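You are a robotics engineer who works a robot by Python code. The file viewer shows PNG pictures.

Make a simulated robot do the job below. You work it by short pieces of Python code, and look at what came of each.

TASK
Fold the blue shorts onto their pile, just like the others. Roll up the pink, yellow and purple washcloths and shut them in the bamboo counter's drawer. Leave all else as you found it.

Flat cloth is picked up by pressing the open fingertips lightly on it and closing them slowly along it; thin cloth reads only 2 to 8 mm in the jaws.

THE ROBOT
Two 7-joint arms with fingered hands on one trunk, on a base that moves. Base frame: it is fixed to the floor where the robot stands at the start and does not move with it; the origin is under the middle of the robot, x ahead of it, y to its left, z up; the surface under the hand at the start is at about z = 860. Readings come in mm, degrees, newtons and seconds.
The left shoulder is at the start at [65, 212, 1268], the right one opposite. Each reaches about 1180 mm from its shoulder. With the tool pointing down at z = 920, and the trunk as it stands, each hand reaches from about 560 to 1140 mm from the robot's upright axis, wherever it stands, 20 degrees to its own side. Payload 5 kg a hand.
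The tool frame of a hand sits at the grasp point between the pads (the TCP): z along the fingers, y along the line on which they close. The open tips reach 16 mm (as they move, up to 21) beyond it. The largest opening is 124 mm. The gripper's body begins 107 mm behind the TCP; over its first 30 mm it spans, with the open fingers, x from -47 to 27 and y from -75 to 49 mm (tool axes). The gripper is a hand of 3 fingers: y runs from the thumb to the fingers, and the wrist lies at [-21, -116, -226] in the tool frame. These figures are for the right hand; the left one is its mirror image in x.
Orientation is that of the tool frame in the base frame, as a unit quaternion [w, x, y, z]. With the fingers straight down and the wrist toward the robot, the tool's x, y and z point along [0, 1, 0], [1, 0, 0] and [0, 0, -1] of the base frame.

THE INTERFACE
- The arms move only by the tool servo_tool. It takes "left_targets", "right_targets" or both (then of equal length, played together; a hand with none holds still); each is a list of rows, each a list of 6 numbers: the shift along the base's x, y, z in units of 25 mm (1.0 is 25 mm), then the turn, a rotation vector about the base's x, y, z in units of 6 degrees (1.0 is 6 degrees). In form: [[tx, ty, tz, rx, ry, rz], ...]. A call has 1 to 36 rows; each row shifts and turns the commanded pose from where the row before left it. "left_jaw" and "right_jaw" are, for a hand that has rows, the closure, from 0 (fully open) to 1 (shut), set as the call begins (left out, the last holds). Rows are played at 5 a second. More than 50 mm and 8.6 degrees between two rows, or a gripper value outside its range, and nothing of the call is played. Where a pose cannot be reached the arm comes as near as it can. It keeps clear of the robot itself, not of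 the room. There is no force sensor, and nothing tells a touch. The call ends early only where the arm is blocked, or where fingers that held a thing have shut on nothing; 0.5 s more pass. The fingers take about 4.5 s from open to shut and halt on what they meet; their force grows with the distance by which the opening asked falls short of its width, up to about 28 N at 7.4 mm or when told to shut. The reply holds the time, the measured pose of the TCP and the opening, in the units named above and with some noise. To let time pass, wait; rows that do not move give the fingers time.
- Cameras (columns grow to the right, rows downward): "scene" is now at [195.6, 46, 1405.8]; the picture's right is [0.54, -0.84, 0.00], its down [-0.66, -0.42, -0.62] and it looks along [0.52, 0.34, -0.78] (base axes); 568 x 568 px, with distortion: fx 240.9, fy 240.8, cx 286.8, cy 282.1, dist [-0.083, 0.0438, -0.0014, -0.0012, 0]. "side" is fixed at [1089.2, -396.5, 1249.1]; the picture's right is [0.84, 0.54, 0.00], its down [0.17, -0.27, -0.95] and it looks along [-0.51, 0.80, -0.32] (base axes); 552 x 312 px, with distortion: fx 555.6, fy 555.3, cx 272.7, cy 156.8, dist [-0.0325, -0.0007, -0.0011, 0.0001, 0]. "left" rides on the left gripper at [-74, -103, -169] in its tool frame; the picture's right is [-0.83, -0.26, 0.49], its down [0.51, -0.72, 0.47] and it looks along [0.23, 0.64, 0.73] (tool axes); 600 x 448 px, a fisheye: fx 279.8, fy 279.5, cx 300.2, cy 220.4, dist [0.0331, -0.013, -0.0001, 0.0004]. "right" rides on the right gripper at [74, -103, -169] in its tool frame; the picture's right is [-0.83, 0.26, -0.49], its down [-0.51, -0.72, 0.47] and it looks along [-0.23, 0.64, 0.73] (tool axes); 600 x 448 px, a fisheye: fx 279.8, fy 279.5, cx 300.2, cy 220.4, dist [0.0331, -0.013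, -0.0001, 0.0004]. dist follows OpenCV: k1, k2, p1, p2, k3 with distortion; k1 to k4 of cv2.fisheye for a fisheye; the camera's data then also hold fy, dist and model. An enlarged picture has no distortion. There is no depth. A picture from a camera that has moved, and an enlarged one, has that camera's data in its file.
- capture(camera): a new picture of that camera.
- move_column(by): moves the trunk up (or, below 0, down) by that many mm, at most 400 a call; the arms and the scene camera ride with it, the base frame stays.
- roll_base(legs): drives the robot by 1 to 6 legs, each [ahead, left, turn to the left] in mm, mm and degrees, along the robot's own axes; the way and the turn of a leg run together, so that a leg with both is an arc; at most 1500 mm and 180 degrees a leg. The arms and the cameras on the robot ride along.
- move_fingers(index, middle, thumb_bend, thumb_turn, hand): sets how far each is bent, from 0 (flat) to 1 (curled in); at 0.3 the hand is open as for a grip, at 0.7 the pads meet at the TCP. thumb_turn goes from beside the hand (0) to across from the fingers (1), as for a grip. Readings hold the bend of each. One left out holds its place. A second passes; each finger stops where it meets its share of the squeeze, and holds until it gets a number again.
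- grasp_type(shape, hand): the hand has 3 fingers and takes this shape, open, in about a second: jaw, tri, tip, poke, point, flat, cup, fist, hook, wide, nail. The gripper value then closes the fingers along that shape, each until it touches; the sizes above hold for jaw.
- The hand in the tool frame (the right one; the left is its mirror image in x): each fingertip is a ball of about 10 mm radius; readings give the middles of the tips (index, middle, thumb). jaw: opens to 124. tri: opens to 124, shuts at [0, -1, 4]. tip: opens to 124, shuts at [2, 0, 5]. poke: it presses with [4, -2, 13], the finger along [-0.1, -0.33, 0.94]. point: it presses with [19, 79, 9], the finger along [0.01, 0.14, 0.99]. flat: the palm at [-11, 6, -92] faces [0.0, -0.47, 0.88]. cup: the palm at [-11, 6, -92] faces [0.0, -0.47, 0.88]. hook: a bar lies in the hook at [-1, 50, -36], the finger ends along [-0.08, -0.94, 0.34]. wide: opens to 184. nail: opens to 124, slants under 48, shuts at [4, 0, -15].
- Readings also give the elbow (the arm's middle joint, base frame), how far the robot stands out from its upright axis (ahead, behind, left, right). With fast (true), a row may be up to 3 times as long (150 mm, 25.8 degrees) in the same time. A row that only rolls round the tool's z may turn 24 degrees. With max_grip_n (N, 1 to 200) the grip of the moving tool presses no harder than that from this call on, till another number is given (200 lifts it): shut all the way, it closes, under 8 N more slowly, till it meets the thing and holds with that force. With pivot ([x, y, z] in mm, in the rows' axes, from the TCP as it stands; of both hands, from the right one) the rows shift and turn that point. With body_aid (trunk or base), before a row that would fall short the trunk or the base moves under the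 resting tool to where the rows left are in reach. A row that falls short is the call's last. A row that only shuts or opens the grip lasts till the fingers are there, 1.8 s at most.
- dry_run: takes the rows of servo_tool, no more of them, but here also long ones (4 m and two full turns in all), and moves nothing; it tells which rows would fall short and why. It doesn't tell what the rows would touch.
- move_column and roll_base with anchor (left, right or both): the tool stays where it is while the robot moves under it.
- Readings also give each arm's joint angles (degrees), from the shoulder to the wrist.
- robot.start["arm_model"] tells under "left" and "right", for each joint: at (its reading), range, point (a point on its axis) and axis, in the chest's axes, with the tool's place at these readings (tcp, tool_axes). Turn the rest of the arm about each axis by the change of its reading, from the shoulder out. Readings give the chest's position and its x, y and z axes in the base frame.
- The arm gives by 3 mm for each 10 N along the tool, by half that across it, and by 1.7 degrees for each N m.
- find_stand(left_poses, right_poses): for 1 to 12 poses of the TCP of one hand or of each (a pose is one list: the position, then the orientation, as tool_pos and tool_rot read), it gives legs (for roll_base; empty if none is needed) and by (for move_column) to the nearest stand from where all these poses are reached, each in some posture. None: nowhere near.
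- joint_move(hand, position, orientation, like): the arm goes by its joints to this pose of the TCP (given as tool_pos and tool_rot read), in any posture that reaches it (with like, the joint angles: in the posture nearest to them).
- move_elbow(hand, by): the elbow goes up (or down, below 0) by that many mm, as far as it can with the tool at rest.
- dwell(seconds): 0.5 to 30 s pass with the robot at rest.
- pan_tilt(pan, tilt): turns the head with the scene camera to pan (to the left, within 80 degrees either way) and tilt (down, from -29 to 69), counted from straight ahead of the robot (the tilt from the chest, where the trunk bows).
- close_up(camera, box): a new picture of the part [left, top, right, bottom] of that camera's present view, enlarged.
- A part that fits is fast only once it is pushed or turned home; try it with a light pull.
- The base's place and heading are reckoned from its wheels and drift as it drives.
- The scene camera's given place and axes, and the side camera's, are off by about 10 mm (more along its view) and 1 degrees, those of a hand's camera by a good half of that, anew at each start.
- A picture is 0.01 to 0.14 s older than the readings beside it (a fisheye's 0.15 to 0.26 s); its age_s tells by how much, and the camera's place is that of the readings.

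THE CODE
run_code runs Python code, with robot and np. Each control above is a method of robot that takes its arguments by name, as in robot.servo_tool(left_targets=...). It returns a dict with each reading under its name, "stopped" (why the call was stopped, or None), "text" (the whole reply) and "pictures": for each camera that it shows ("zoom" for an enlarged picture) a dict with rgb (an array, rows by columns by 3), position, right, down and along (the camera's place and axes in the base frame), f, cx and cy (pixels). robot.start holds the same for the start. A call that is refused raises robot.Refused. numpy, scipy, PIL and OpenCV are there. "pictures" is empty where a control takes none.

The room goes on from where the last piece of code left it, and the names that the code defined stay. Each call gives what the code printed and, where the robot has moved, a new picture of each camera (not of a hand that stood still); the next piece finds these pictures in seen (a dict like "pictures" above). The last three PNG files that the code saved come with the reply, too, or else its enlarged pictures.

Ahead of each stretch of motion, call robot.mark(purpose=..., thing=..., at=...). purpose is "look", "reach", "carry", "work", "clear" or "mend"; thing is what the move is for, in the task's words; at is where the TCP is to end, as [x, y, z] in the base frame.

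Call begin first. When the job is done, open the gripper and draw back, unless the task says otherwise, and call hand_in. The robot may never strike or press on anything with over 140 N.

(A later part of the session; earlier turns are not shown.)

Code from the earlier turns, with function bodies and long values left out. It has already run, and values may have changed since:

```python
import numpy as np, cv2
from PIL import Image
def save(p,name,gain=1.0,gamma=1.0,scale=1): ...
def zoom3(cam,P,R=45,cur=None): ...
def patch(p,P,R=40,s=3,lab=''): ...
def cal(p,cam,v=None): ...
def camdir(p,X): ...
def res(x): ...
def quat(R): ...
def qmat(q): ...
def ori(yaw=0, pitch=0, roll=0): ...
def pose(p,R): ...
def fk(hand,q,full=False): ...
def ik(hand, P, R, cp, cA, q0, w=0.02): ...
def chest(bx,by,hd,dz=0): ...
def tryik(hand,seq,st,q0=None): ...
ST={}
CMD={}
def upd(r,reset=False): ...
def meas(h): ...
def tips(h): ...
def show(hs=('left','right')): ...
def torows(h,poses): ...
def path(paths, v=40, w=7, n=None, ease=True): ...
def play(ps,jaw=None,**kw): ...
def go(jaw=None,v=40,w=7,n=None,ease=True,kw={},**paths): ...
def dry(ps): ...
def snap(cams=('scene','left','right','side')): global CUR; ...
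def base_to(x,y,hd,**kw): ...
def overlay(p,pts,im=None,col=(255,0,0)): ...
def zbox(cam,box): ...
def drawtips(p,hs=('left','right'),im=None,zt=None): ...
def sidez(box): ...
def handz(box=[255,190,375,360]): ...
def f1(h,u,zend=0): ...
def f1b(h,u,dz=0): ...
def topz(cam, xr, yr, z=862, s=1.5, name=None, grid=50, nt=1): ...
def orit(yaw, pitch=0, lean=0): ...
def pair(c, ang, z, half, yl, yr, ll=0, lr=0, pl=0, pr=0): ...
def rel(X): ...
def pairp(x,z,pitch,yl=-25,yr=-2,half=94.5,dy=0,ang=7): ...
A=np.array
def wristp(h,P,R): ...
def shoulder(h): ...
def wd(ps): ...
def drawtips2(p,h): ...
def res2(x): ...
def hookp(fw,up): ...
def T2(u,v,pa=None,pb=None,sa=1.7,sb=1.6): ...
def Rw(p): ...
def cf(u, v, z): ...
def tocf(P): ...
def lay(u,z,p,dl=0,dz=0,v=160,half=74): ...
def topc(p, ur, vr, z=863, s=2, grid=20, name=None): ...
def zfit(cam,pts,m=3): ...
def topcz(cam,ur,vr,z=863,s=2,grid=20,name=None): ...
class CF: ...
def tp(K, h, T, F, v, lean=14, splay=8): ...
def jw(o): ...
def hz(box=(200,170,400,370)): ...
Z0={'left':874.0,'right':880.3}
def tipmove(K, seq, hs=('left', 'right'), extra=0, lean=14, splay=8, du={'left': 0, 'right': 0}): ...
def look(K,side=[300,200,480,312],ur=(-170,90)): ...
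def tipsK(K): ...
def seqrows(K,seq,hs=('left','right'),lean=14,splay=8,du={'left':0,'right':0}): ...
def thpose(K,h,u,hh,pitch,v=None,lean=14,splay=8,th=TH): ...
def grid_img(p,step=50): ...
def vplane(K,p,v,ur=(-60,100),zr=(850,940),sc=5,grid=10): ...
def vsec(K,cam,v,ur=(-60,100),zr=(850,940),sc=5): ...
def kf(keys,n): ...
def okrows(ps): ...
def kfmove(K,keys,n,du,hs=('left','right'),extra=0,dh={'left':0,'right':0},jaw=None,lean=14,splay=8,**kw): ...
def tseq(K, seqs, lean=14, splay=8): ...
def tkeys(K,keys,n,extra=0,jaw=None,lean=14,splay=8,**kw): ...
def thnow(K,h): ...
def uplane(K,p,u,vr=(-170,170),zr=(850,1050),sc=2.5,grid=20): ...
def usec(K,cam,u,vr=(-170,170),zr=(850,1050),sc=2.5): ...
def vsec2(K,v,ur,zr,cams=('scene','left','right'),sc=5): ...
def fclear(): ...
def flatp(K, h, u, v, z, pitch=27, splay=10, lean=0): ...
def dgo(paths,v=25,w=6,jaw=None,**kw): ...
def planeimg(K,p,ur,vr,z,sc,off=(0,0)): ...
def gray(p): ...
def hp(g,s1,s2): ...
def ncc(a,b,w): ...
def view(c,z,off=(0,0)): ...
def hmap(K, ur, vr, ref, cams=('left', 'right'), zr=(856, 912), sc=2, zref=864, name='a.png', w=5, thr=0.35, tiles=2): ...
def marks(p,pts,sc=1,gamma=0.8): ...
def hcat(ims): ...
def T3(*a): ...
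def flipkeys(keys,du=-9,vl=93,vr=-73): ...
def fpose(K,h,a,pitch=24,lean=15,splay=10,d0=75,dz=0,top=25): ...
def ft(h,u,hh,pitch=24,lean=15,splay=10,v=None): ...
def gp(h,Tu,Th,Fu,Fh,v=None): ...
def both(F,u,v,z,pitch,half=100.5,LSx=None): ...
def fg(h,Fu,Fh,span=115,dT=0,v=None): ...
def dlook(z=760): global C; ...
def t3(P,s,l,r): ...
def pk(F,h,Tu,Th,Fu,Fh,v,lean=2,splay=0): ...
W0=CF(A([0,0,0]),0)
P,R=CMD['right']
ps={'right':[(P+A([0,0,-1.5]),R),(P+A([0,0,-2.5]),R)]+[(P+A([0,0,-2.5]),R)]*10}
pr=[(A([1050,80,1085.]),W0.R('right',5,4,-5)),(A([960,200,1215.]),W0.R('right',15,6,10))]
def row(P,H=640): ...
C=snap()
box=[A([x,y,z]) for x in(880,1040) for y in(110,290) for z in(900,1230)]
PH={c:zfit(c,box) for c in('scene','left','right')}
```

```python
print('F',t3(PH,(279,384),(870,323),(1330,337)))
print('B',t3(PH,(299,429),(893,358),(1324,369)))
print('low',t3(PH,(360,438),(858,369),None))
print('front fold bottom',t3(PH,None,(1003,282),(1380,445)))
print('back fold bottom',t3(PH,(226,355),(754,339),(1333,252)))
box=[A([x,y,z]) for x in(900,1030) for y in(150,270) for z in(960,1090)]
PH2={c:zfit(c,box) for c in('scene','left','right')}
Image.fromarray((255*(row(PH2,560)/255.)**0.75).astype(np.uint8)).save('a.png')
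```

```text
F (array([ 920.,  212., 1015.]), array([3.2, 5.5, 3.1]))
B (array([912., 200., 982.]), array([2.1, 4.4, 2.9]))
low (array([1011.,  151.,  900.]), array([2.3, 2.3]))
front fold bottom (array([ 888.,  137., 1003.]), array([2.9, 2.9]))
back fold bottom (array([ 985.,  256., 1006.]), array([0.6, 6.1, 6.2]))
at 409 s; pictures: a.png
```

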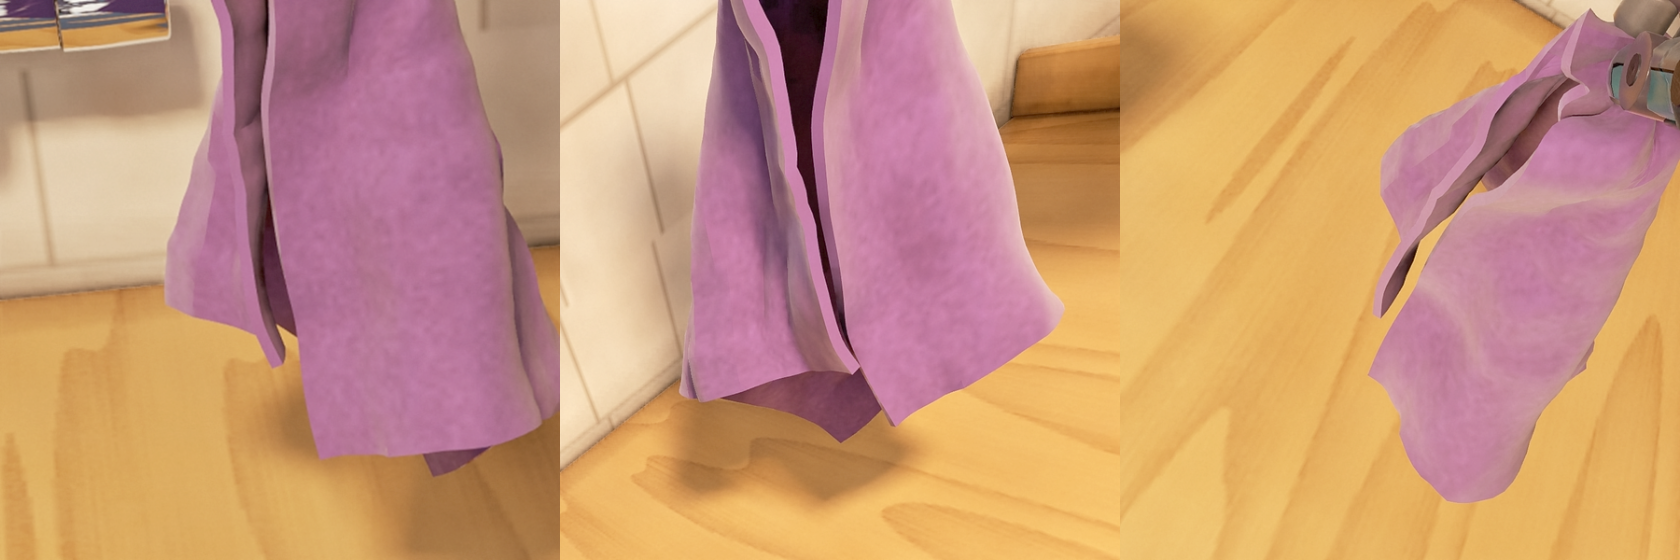

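```python
pr=[(A([915,320,1205.]),W0.R('right',8,5,0)),(A([915,345,1165.]),W0.R('right',5,4,-8)),(A([925,290,1085.]),W0.R('right',3,3,-10)),(A([945,190,1000.]),W0.R('right',0,0,-10)),(A([965,90,935.]),W0.R('right',0,-8,-10)),(A([978,35,905.]),W0.R('right',0,-14,-10))]
robot.mark(purpose='work',thing='purple washcloth',at=pr[-1][0].tolist())
dgo({'right':pr},v=22,w=5)
fclear(); C=snap()
G=CF(A([950,190,0]),0)
Image.fromarray(np.hstack([G.top(c,ur=(-150,150),vr=(-190,190),z=868,sc=2) for c in('scene','left')])).save('a.png')
box=[A([x,y,z]) for x in(860,1060) for y in(60,340) for z in(860,920)]
PH={c:zfit(c,box) for c in('scene','left','right')}
Image.fromarray((255*(row(PH,560)/255.)**0.8).astype(np.uint8)).save('b.png')
```

```text
left elbow [ 355.  804. 1240.] bulge [ 562.  611. 1240.] low 1155 wrist [ 679.  502. 1240.] q [109.2, 54.2, -86.5, 109.3, 64.6, -58.6, 48.1]
right elbow [ 570. -239. 1192.] bulge [ 759.  -31. 1150.] low 1065 wrist [ 865.   86. 1126.] q [103.8, 38.8, -90.3, 83.3, 40.9, -76.9, 65.7]
at 415 s; pictures: scene, right, side, a.png, b.png
```

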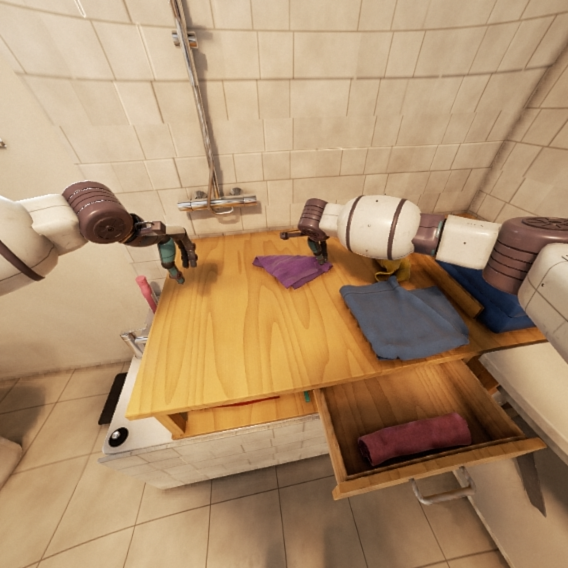

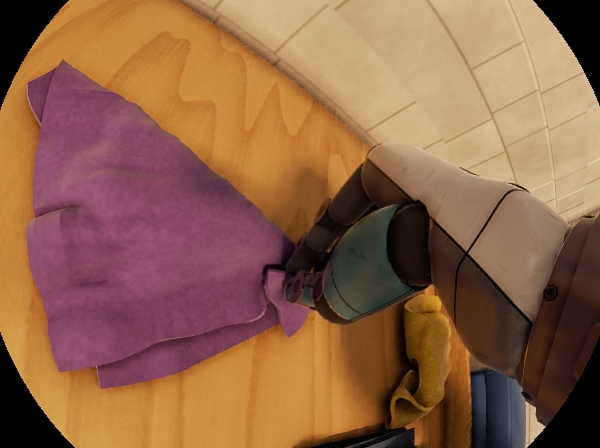

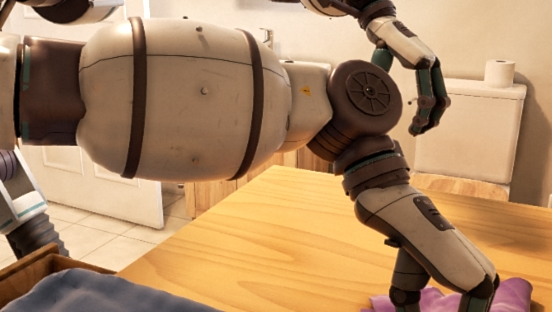

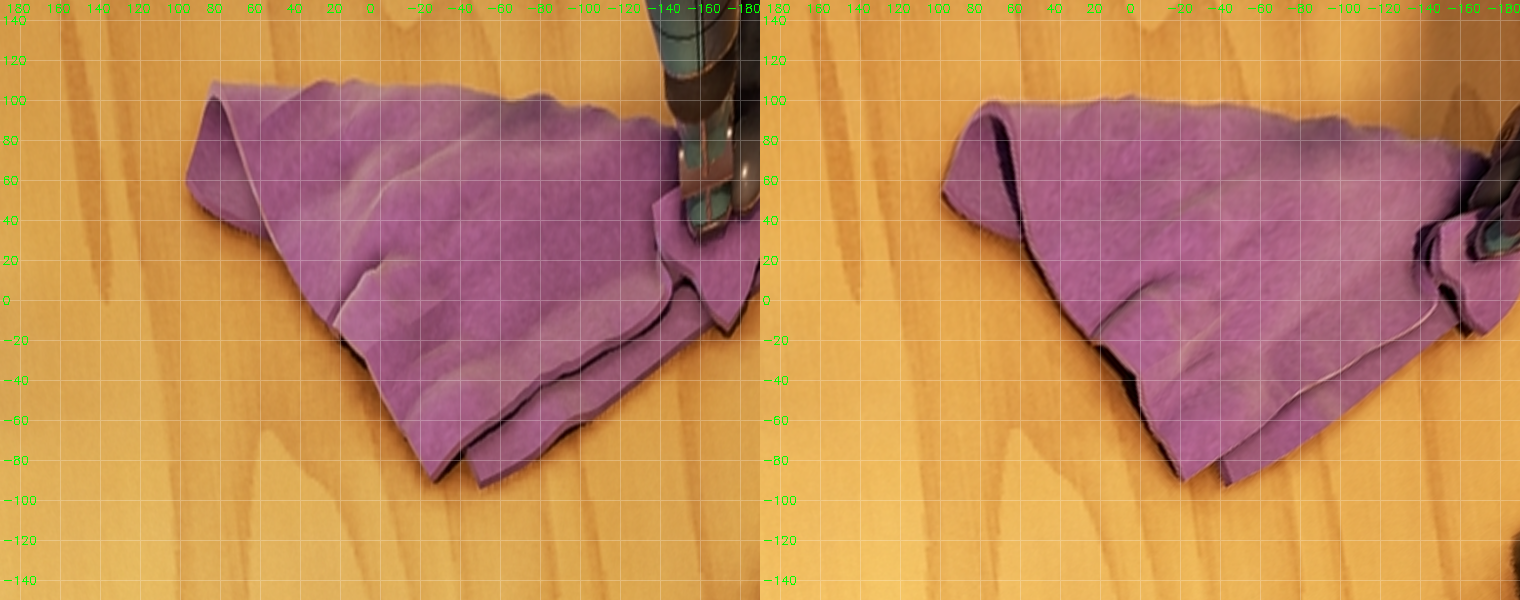

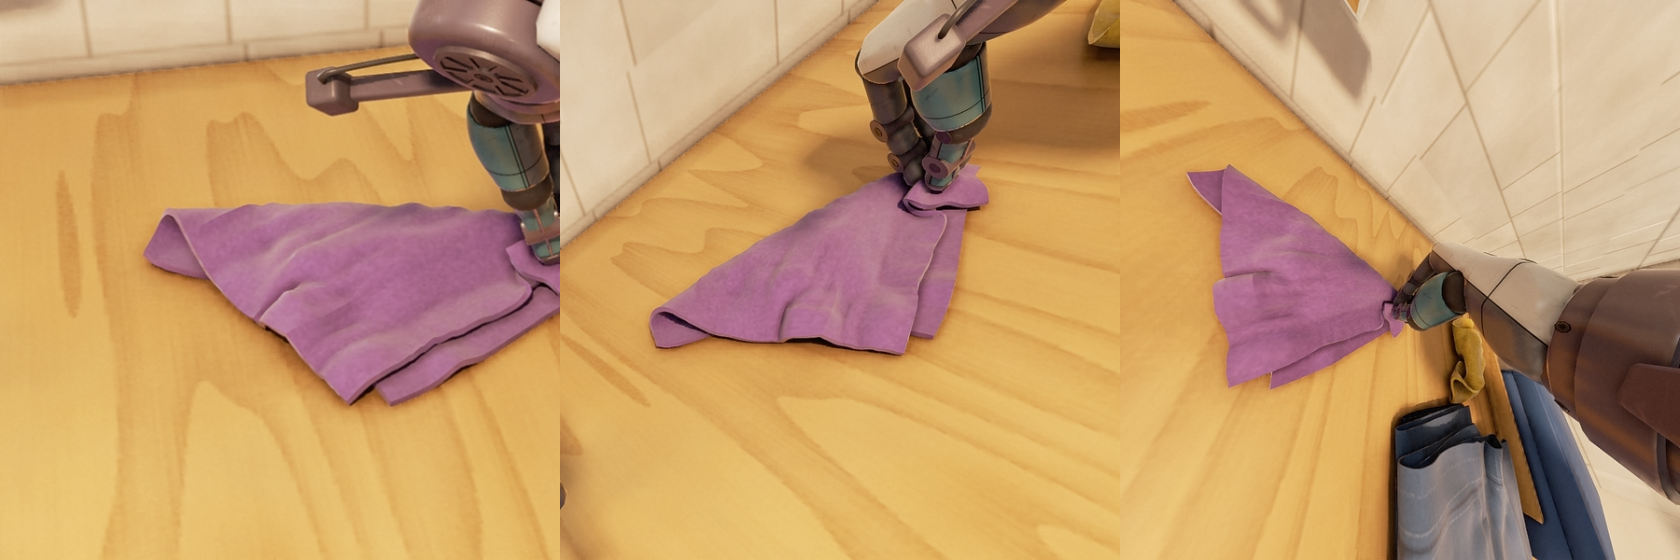

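```python
box=[A([x,y,z]) for x in(840,950) for y in(110,230) for z in(860,885)]
PH={c:zfit(c,box) for c in('scene','left','right')}
Image.fromarray((255*(row(PH,560)/255.)**0.7).astype(np.uint8)).save('b.png')
G=CF(A([860,165,0]),0)
Image.fromarray((255*(np.hstack([G.top(c,ur=(-30,110),vr=(-80,70),z=866,sc=3.6) for c in('scene','left','right')])/255.)**0.7).astype(np.uint8)).save('a.png')
```

```text
at 415 s; pictures: b.png, a.png
```

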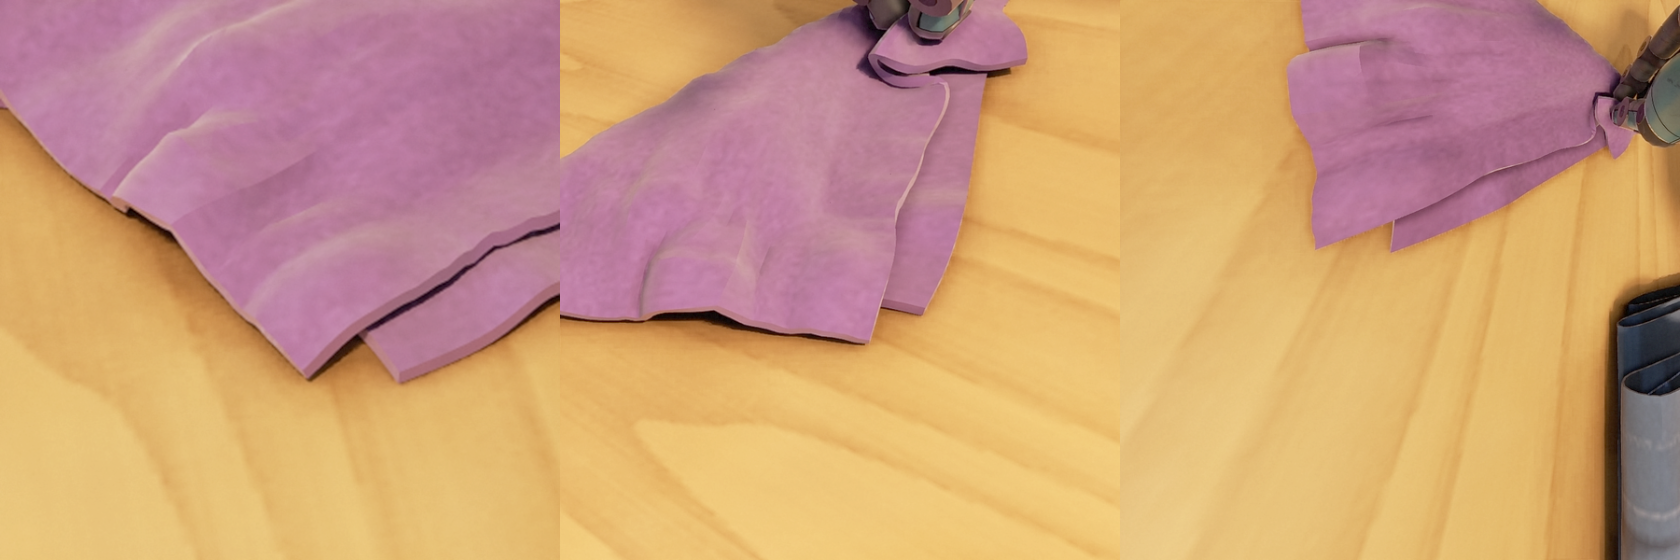

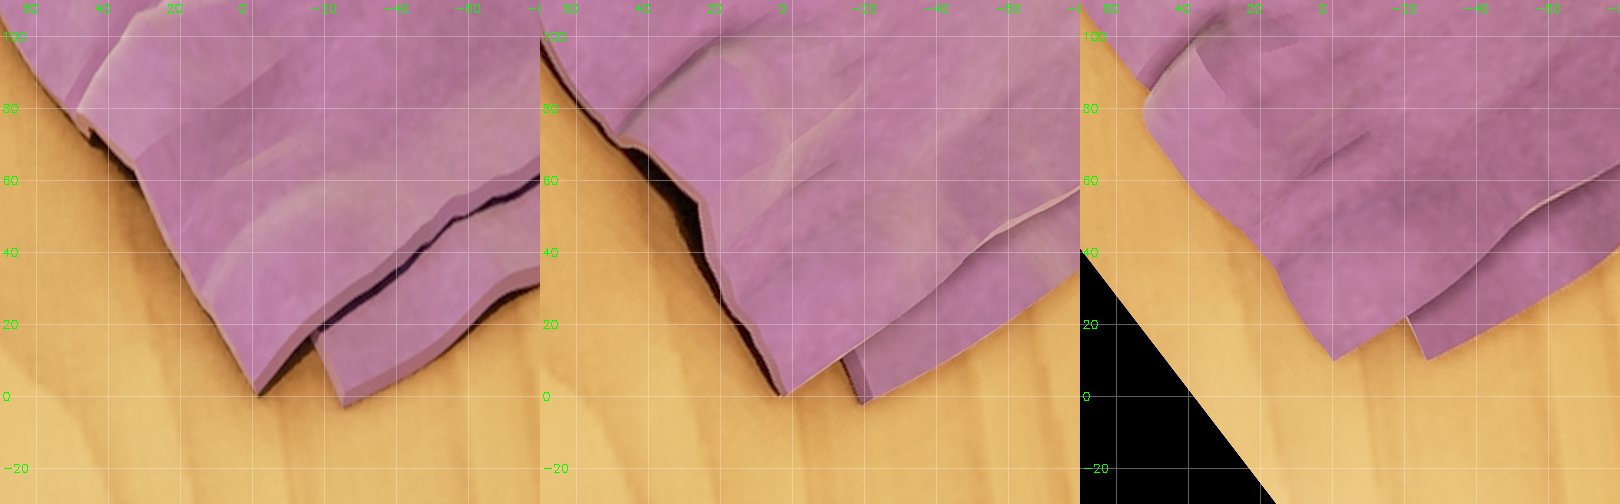

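```python
KF=CF(A([860,166,0]),-62)
(P,R),op=pk(KF,'left',6,35,72,39,24,lean=2); print(P,op)
pl=[(A([835,300,1000.]),W0.R('left',2,4,35)),(P,R)]
pr=[(A([980,30,912.]),W0.R('right',0,0,30)),(A([980,28,912.]),W0.R('right',0,8,55))]
robot.mark(purpose='reach',thing='purple washcloth',at=P.tolist())
dgo({'left':pl,'right':pr},v=25,w=6,jaw={'left':jw(op)})
show(); fclear(); C=snap()
Image.fromarray((255*(np.hstack([KF.top(c,ur=(-40,120),vr=(-50,110),z=866,sc=3.4) for c in('scene','left')])/255.)**0.7).astype(np.uint8)).save('a.png')
save(zbox('left',[190,150,410,370]),'b.png',gamma=0.7)
print(np.round(KF.inv(tips('left')),1))
```

```text
[899.74 142.68 915.22] 44.42110101926616
t 418.9 stopped None base [58.7, 182.8, 7.5] chest [106.2, 189.0, 1274.0]
left [898.7 142.7 914.3] err [-1.04  0.02 -0.92] rot err [0.11 0.31 0.07] open 43.3 bend [0.56, 0.55, 0.56, 1.0] 
   tips [[-9.5, 32.2, 4.9], [16.2, 31.9, 4.9], [0.0, -32.2, 3.8]] world [[905.4, 109.6, 911.6], [928.0, 121.9, 910.6], [883.5, 170.8, 908.7]] 
   q [101.5, 17.2, -84.6, 71.2, 92.9, -49.3, -20.8] elbow [535.9, 565.0, 1160.7]
right [982.   23.9 912.7] err [ 2.  -4.1  0.7] rot err [-0.6  -0.18  0.12] open 0.0 bend [0.7, 0.73, 0.71, 1.0] 
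   tips [[7.2, 9.0, 5.1], [-14.0, -4.0, 1.1], [-0.3, -7.6, 3.0]] world [[981.3, 36.0, 909.1], [991.2, 12.8, 910.2], [977.9, 17.9, 908.9]] 
   q [95.7, 45.9, -74.6, 68.8, 104.3, -50.8, -35.5] elbow [529.9, -293.1, 1157.1]
left elbow [ 536.  565. 1161.] bulge [ 746.  376. 1143.] low 1058 wrist [ 864.  270. 1132.] q [101.5, 17.2, -84.6, 71.2, 92.9, -49.3, -20.8]
right elbow [ 530. -293. 1157.] bulge [ 787. -177. 1135.] low 1050 wrist [ 932. -111. 1123.] q [95.7, 45.9, -74.6, 68.8, 104.3, -50.8, -35.5]
[[ 71.2  13.6 911.6]
 [ 70.9  39.3 910.6]
 [  6.8  23.  908.7]]
at 419 s; pictures: scene, right, left, side, a.png, b.png
```

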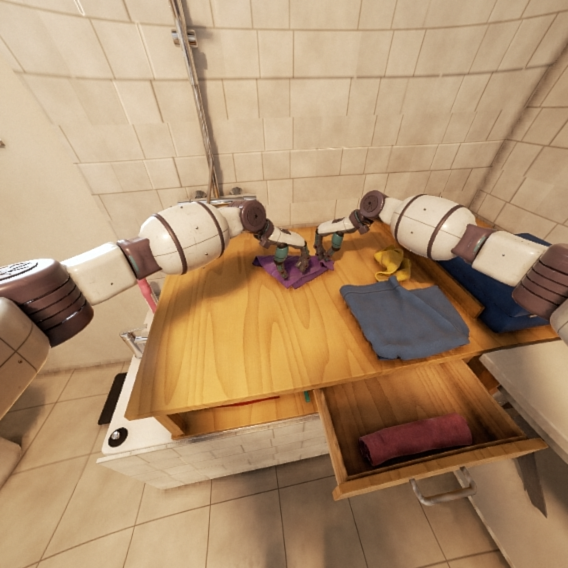

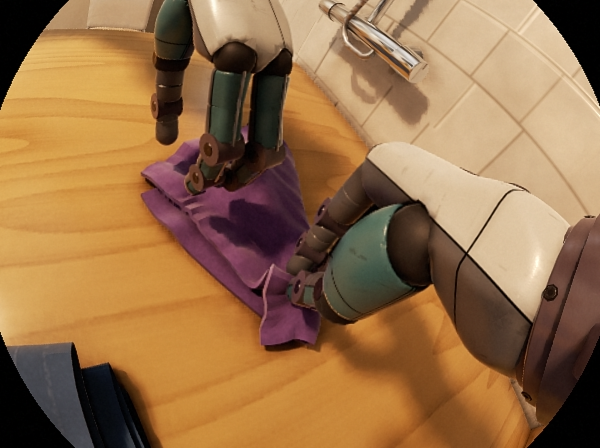

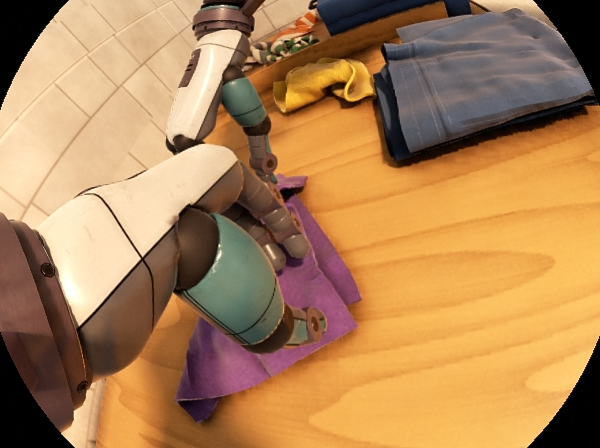

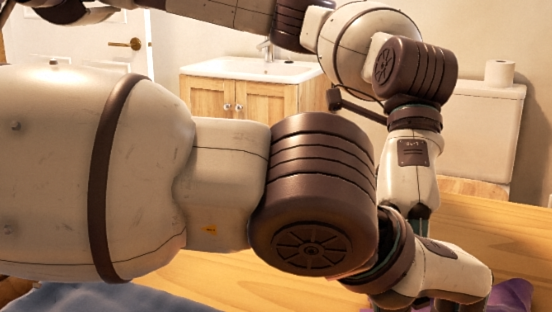

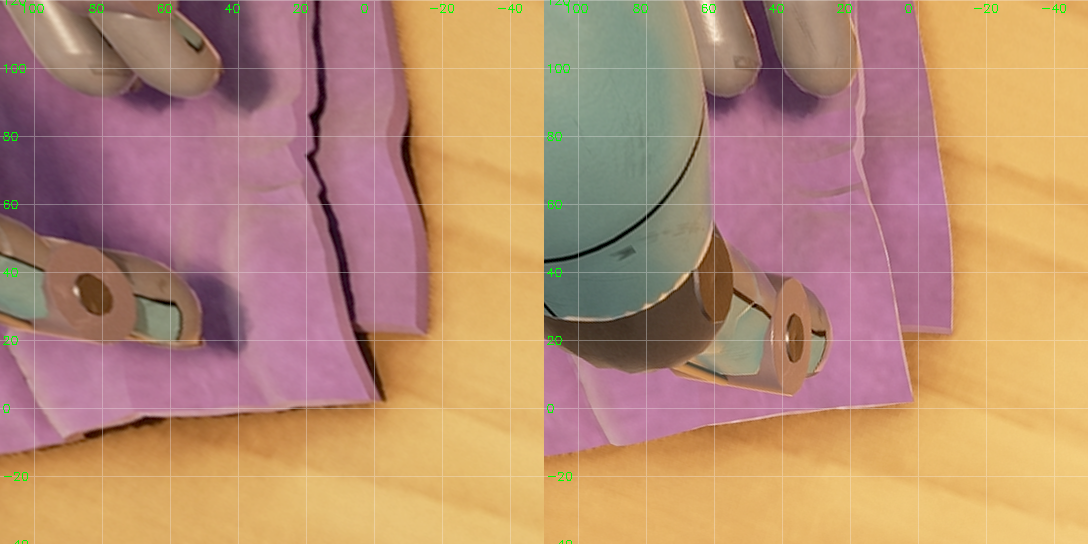

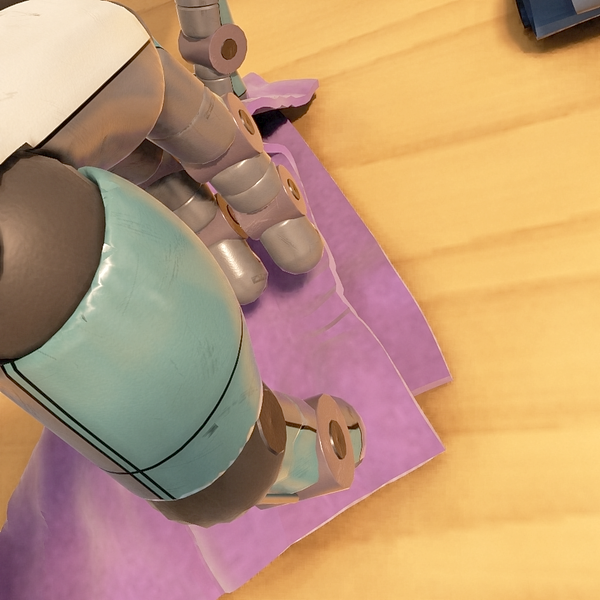

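```python
LF=dict(lean=1,splay=0)
(P,R),op=pk(KF,'left',7,-2,72,3.5,36,lean=1)
go(left=[(P+A([0,0,14.]),R),(P,R)],v=12,w=5)
def tk(F,h):
    t=F.inv(tips(h)); t[:,2]-=Z0[h]; print(h,'err',np.round(meas(h)[0]-CMD[h][0],1),'open',ST[h+'_opening'],np.round(t,1).tolist(),ST[h+'_fingertips'])
tk(KF,'left')
save(zbox('left',[220,170,420,370]),'b.png',gamma=0.7)
```

```text
left err [-1.1 -0.4  0.1] open 43.7 [[71.2, 26.4, 2.7], [71.7, 51.1, 2.5], [7.7, 34.8, -1.3]] [[-8.5, 31.4, 5.1], [16.2, 31.9, 4.9], [0.0, -32.2, 3.8]]
at 420 s; pictures: scene, left, side, b.png
```

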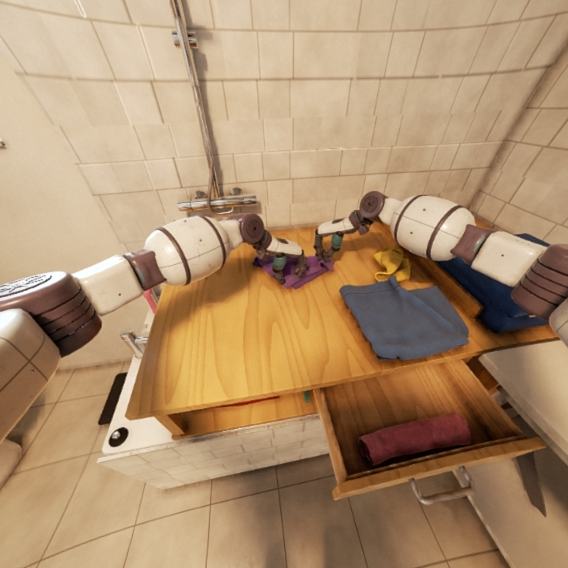

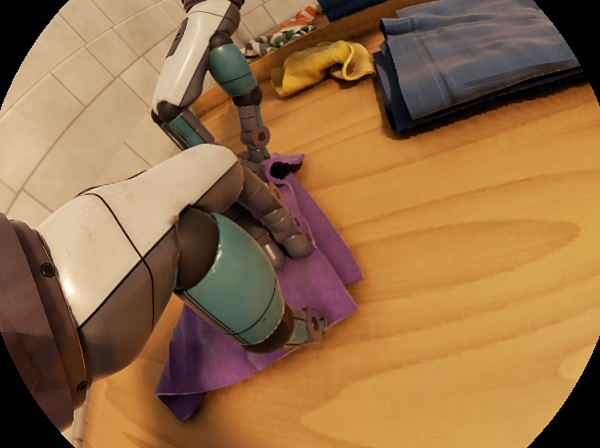

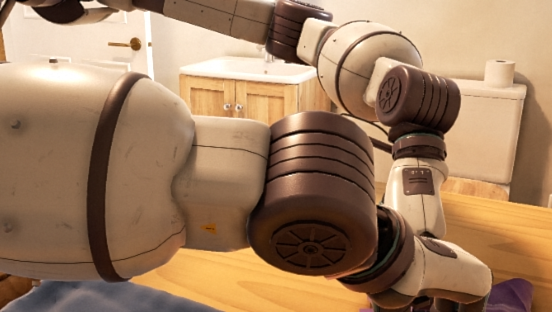

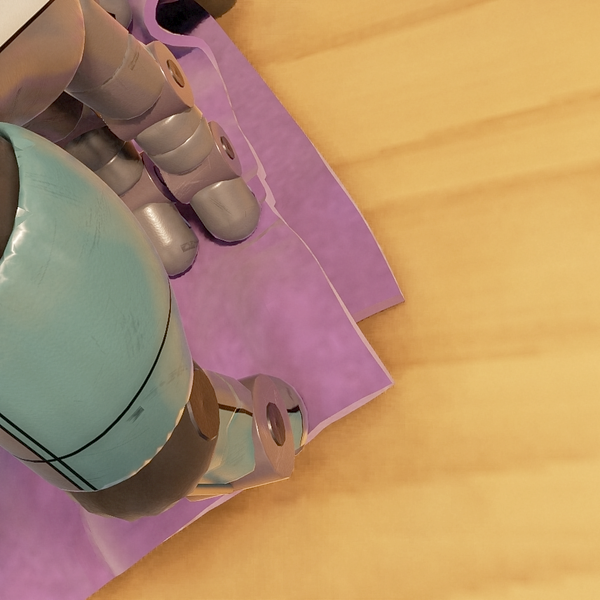

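```python
keys=[(7,-3.5),(9,-3.5),(14.5,-3),(20,-1.5),(25.5,2),(31,5.5),(36.5,6.5),(42,6.5),(47.5,6),(51,5.5),(51,5.5),(51,5.5)]
ps={'left':[pk(KF,'left',u,hh,72,3,36,lean=1)[0] for u,hh in keys]}
print(okrows(ps))
robot.mark(purpose='reach',thing='purple washcloth',at=ps['left'][-1][0].tolist())
play(ps,jaw={'left':1.0})
tk(KF,'left')
save(zbox('left',[220,170,420,370]),'b.png',gamma=0.7); save(zbox('right',[110,100,340,330]),'a.png',gamma=0.7)
```

```text
True
left err [-0.9 -0.3 -0.8] open 0.0 [[66.4, 25.6, 2.2], [67.7, 50.1, 3.1], [45.4, 35.0, 4.6]] [[-9.4, 4.7, 5.1], [15.0, 5.9, 3.4], [-0.1, -16.4, 5.0]]
at 423 s; pictures: scene, left, side, b.png, a.png
```

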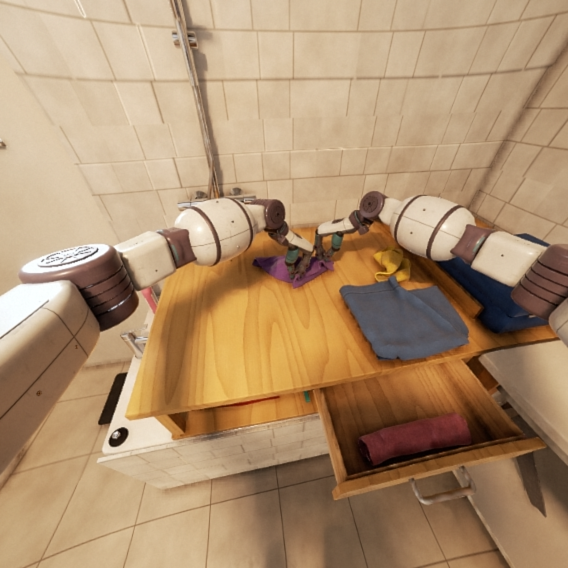

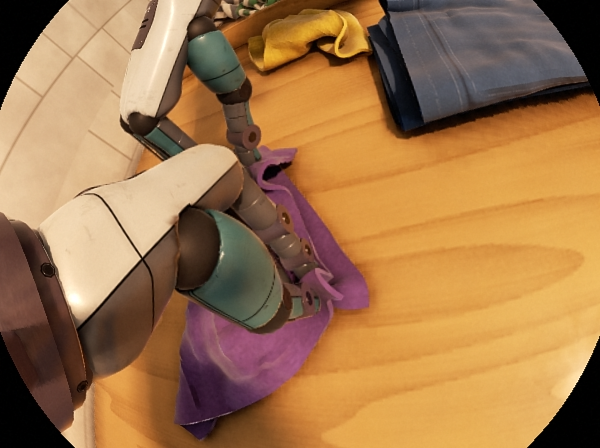

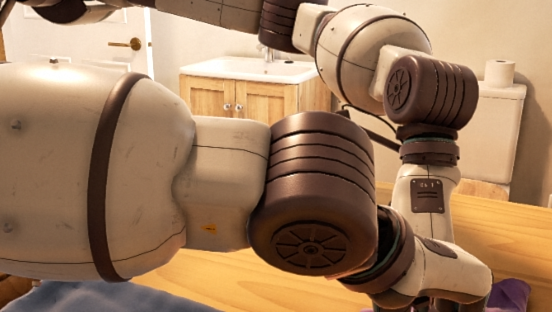

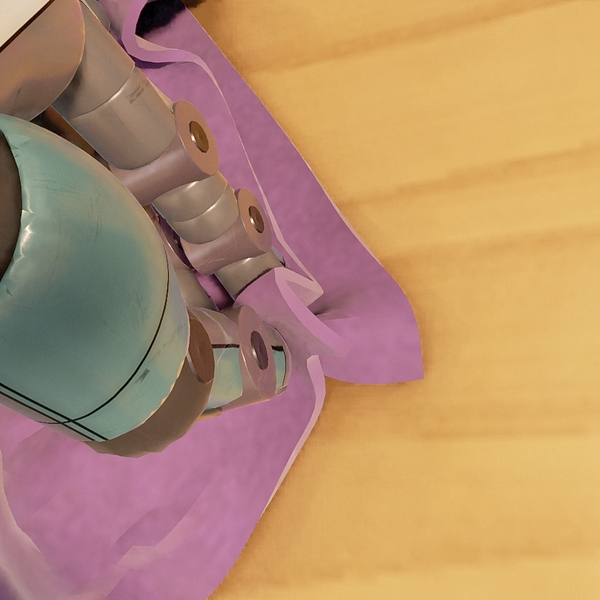

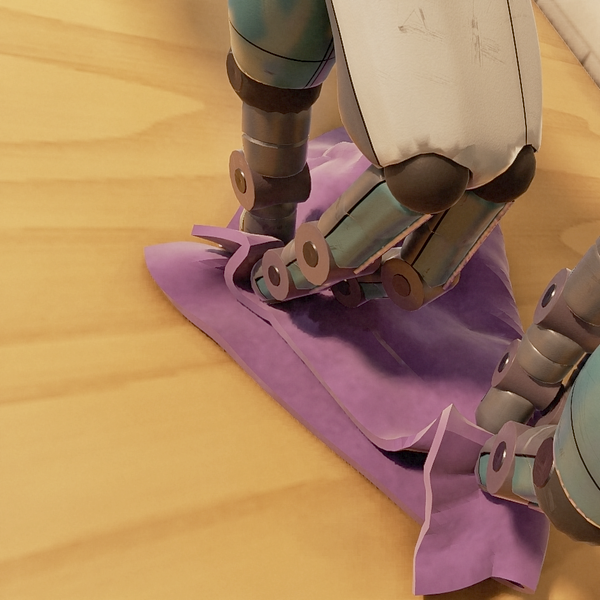

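```python
pl=[(A([915,135,915.]),W0.R('left',-2,2,60)),(A([940,190,975.]),W0.R('left',0,4,55))]
pr=[(A([978,30,925.]),W0.R('right',0,8,55)),(A([965,35,981.]),W0.R('right',0,8,52))]
robot.mark(purpose='carry',thing='purple washcloth',at=pl[-1][0].tolist())
dgo({'left':pl,'right':pr},v=16,w=5)
print(ST['left_fingertips'],ST['right_fingertips'])
C=snap()
box=[A([x,y,z]) for x in(880,1050) for y in(0,260) for z in(860,1000)]
PH={c:zfit(c,box) for c in('scene','left','right')}
Image.fromarray((255*(row(PH,560)/255.)**0.8).astype(np.uint8)).save('b.png')
```

```text
[[-9.3, 9.8, 6.9], [15.0, 0.1, 3.2], [2.3, -9.0, 2.9]] [[7.2, 9.0, 5.1], [-14.0, -4.0, 1.1], [-0.3, -7.6, 3.0]]
at 425 s; pictures: scene, right, left, side, b.png
```

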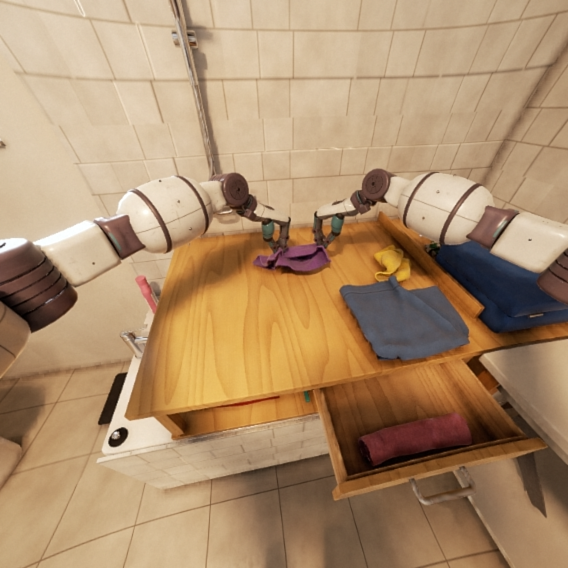

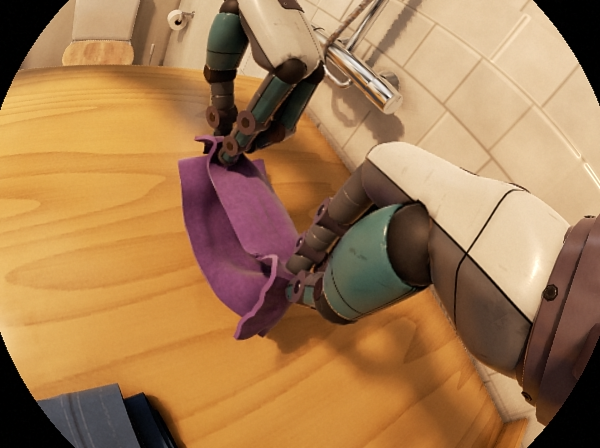

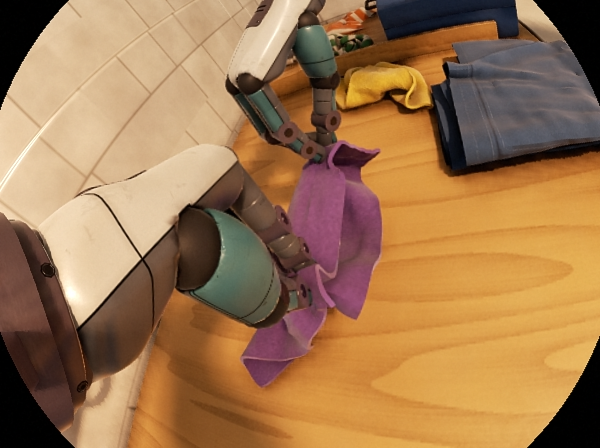

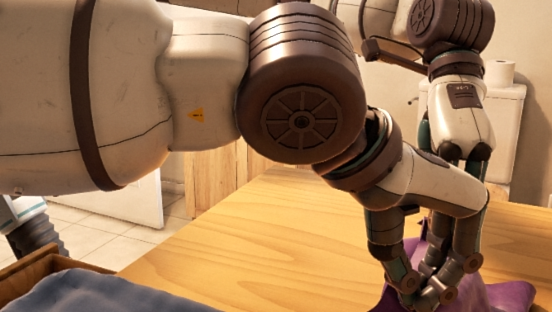

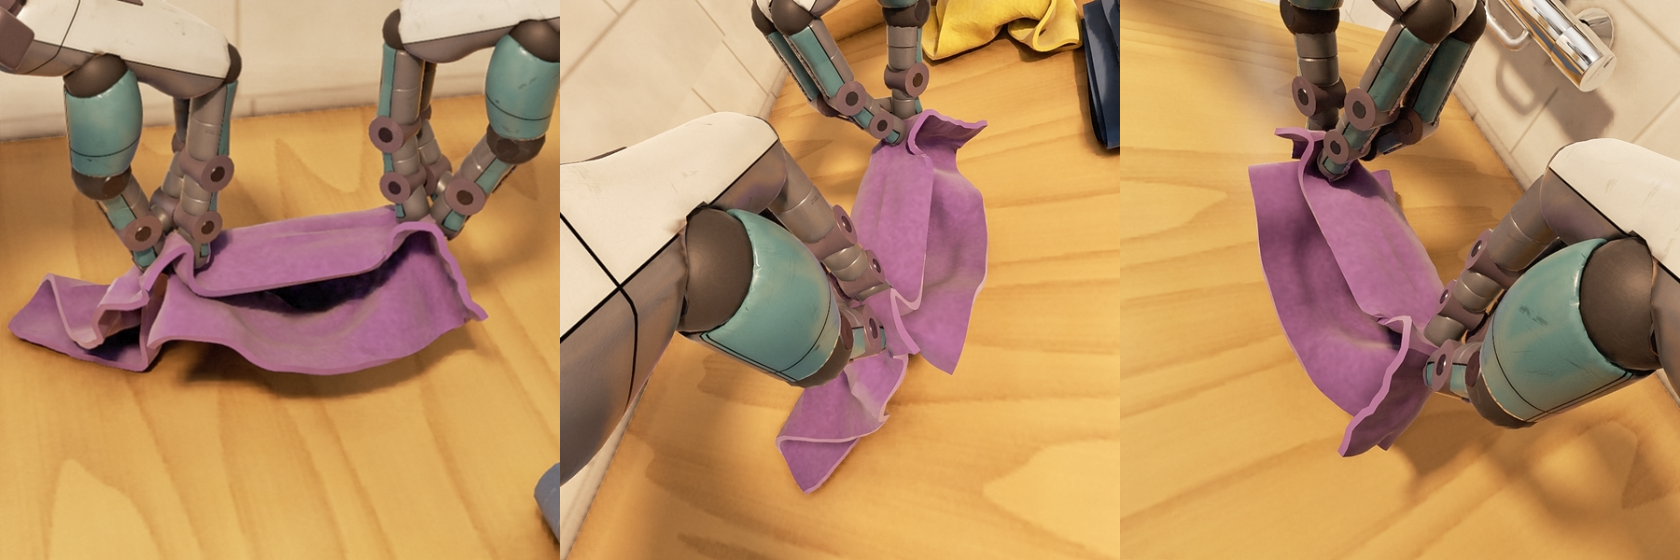

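```python
pl=[(A([930,188,940.]),W0.R('left',0,4,55)),(A([955,190,905.]),W0.R('left',0,3,55))]
pr=[(A([958,35,946.]),W0.R('right',0,8,45)),(A([985,35,912.]),W0.R('right',0,8,35))]
robot.mark(purpose='mend',thing='purple washcloth',at=pl[-1][0].tolist())
dgo({'left':pl,'right':pr},v=14,w=5)
P,R=CMD['left']
play({'left':[(P+A([0,0,z]),R) for z in (0,0,0,1,3,6,12,20,28,34)]},jaw={'left':jw(44)})
print(ST['left_fingertips'],ST['right_fingertips'])
C=snap()
box=[A([x,y,z]) for x in(870,1020) for y in(60,260) for z in(860,920)]
PH={c:zfit(c,box) for c in('scene','left','right')}
Image.fromarray((255*(row(PH,560)/255.)**0.8).astype(np.uint8)).save('b.png')
G=CF(A([950,190,0]),0)
Image.fromarray(np.hstack([G.top(c,ur=(-110,130),vr=(-190,130),z=866,sc=2.3) for c in('scene','left')])).save('a.png')
```

```text
[[-7.7, 31.8, 5.1], [16.6, 31.6, 5.4], [-0.5, -34.0, 4.4]] [[6.9, 8.9, 5.5], [-14.0, -4.0, 1.1], [-0.3, -7.6, 3.0]]
at 431 s; pictures: scene, right, left, side, b.png, a.png
```

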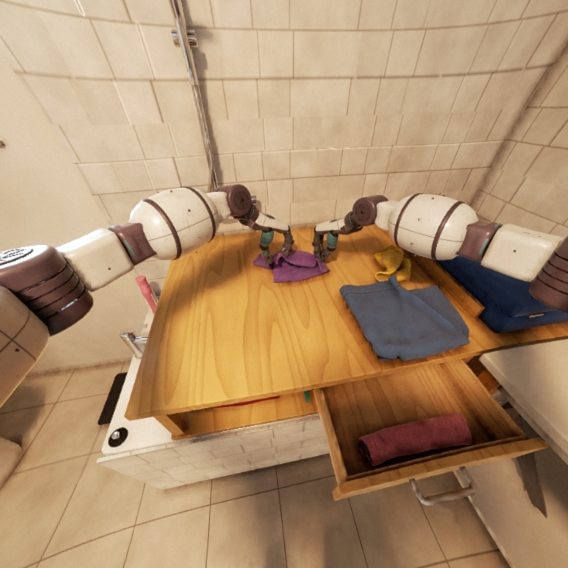

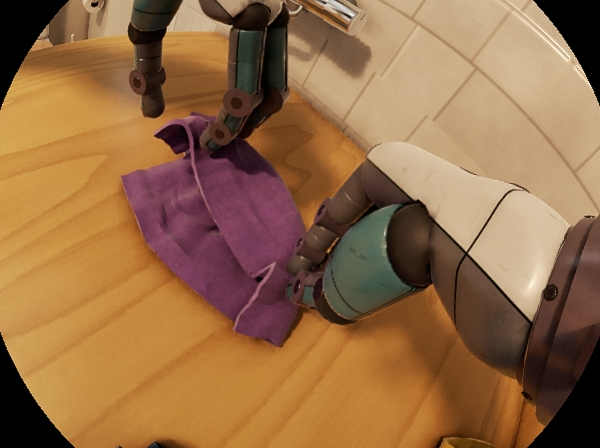

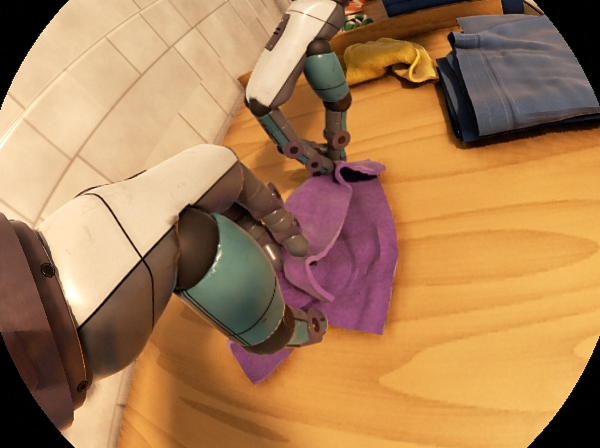

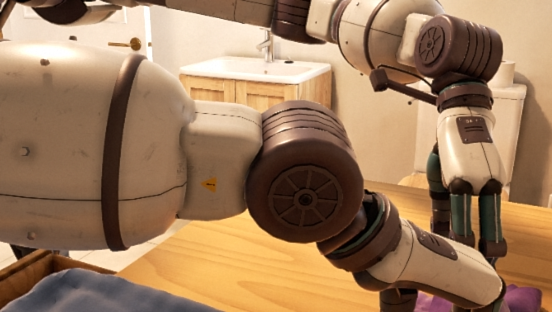

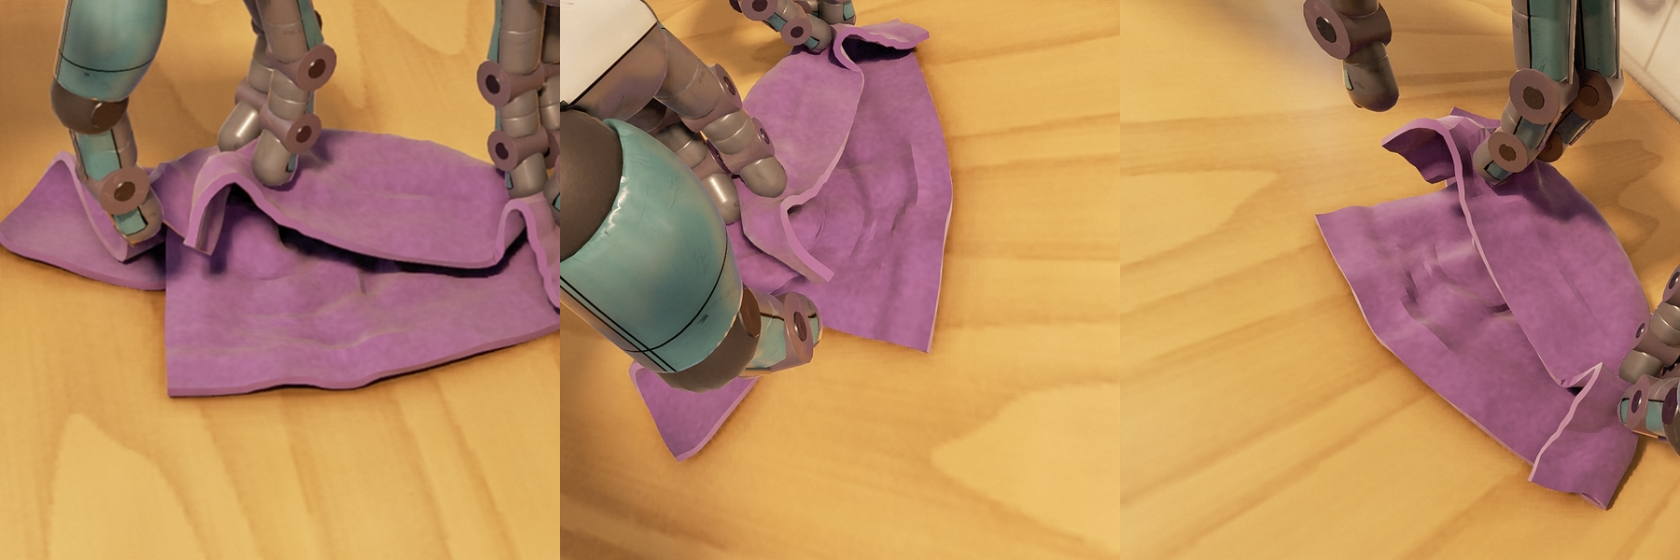

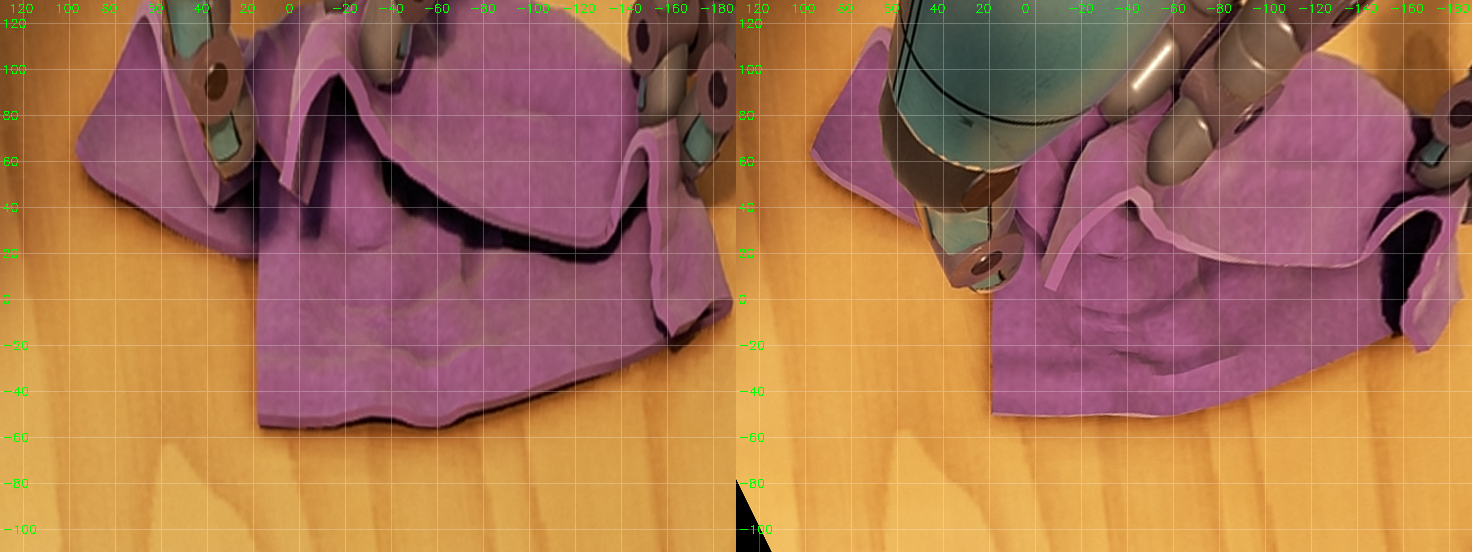

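```python
print('ridge',t3(PH,(232,174),(787,203),(1440,123)))
print('tip',t3(PH,(187,243),(829,277),(1383,145)))
print('B',t3(PH,(168,392),(929,350),(1316,215)))
print(np.round(tips('left')))
```

```text
ridge (array([947., 176., 945.]), array([2.5, 3.8, 5.9]))
tip (array([933., 196., 919.]), array([1. , 3. , 3.9]))
B (array([904., 208., 864.]), array([2.6, 3.2, 5.5]))
[[967. 159. 934.]
 [986. 173. 932.]
 [935. 217. 931.]]
at 431 s; pictures: none, as the robot has not moved
```

```python
P,R=CMD['left']; y=R[:,1]
robot.mark(purpose='reach',thing='purple washcloth',at=(P+y*12).tolist())
play({'left':[(P+y*s+A([0,0,-z]),R) for s,z in ((1,1),(3,2),(5,3),(7,4),(9,4),(11,4),(12,4),(12,4),(12,4),(12,4),(12,4))]},jaw={'left':1.0})
print(ST['left_fingertips'])
pl=[(A([975,225,1020.]),W0.R('left',0,5,45)),(A([985,330,1140.]),W0.R('left',5,6,35))]
pr=[(A([980,50,1020.]),W0.R('right',0,6,40)),(A([985,150,1146.]),W0.R('right',5,6,35))]
robot.mark(purpose='carry',thing='purple washcloth',at=pl[-1][0].tolist())
dgo({'left':pl,'right':pr},v=22,w=5)
print(ST['left_fingertips'],ST['right_fingertips']); fclear()
C=snap()
box=[A([x,y,z]) for x in(940,1030) for y in(100,380) for z in(870,1160)]
save(zfit('scene',box),'a.png',gamma=0.8)
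```

```text
[[-8.8, 6.1, 4.3], [15.6, 3.5, 4.2], [0.5, -8.3, 3.0]]
[[-8.8, 6.1, 4.3], [15.6, 3.5, 4.2], [1.0, -7.9, 2.9]] [[6.9, 8.9, 5.5], [-14.0, -4.0, 1.1], [-0.3, -7.6, 3.0]]
left elbow [ 505.  654. 1282.] bulge [ 748.  514. 1324.] low 1239 wrist [ 884.  435. 1347.] q [116.2, 28.8, -82.0, 70.6, 90.9, -54.7, -0.6]
right elbow [ 567. -258. 1278.] bulge [ 771.  -67. 1327.] low 1242 wrist [ 885.   40. 1355.] q [115.7, 41.3, -80.6, 81.9, 80.2, -56.6, 15.1]
at 438 s; pictures: scene, right, left, side, a.png
```

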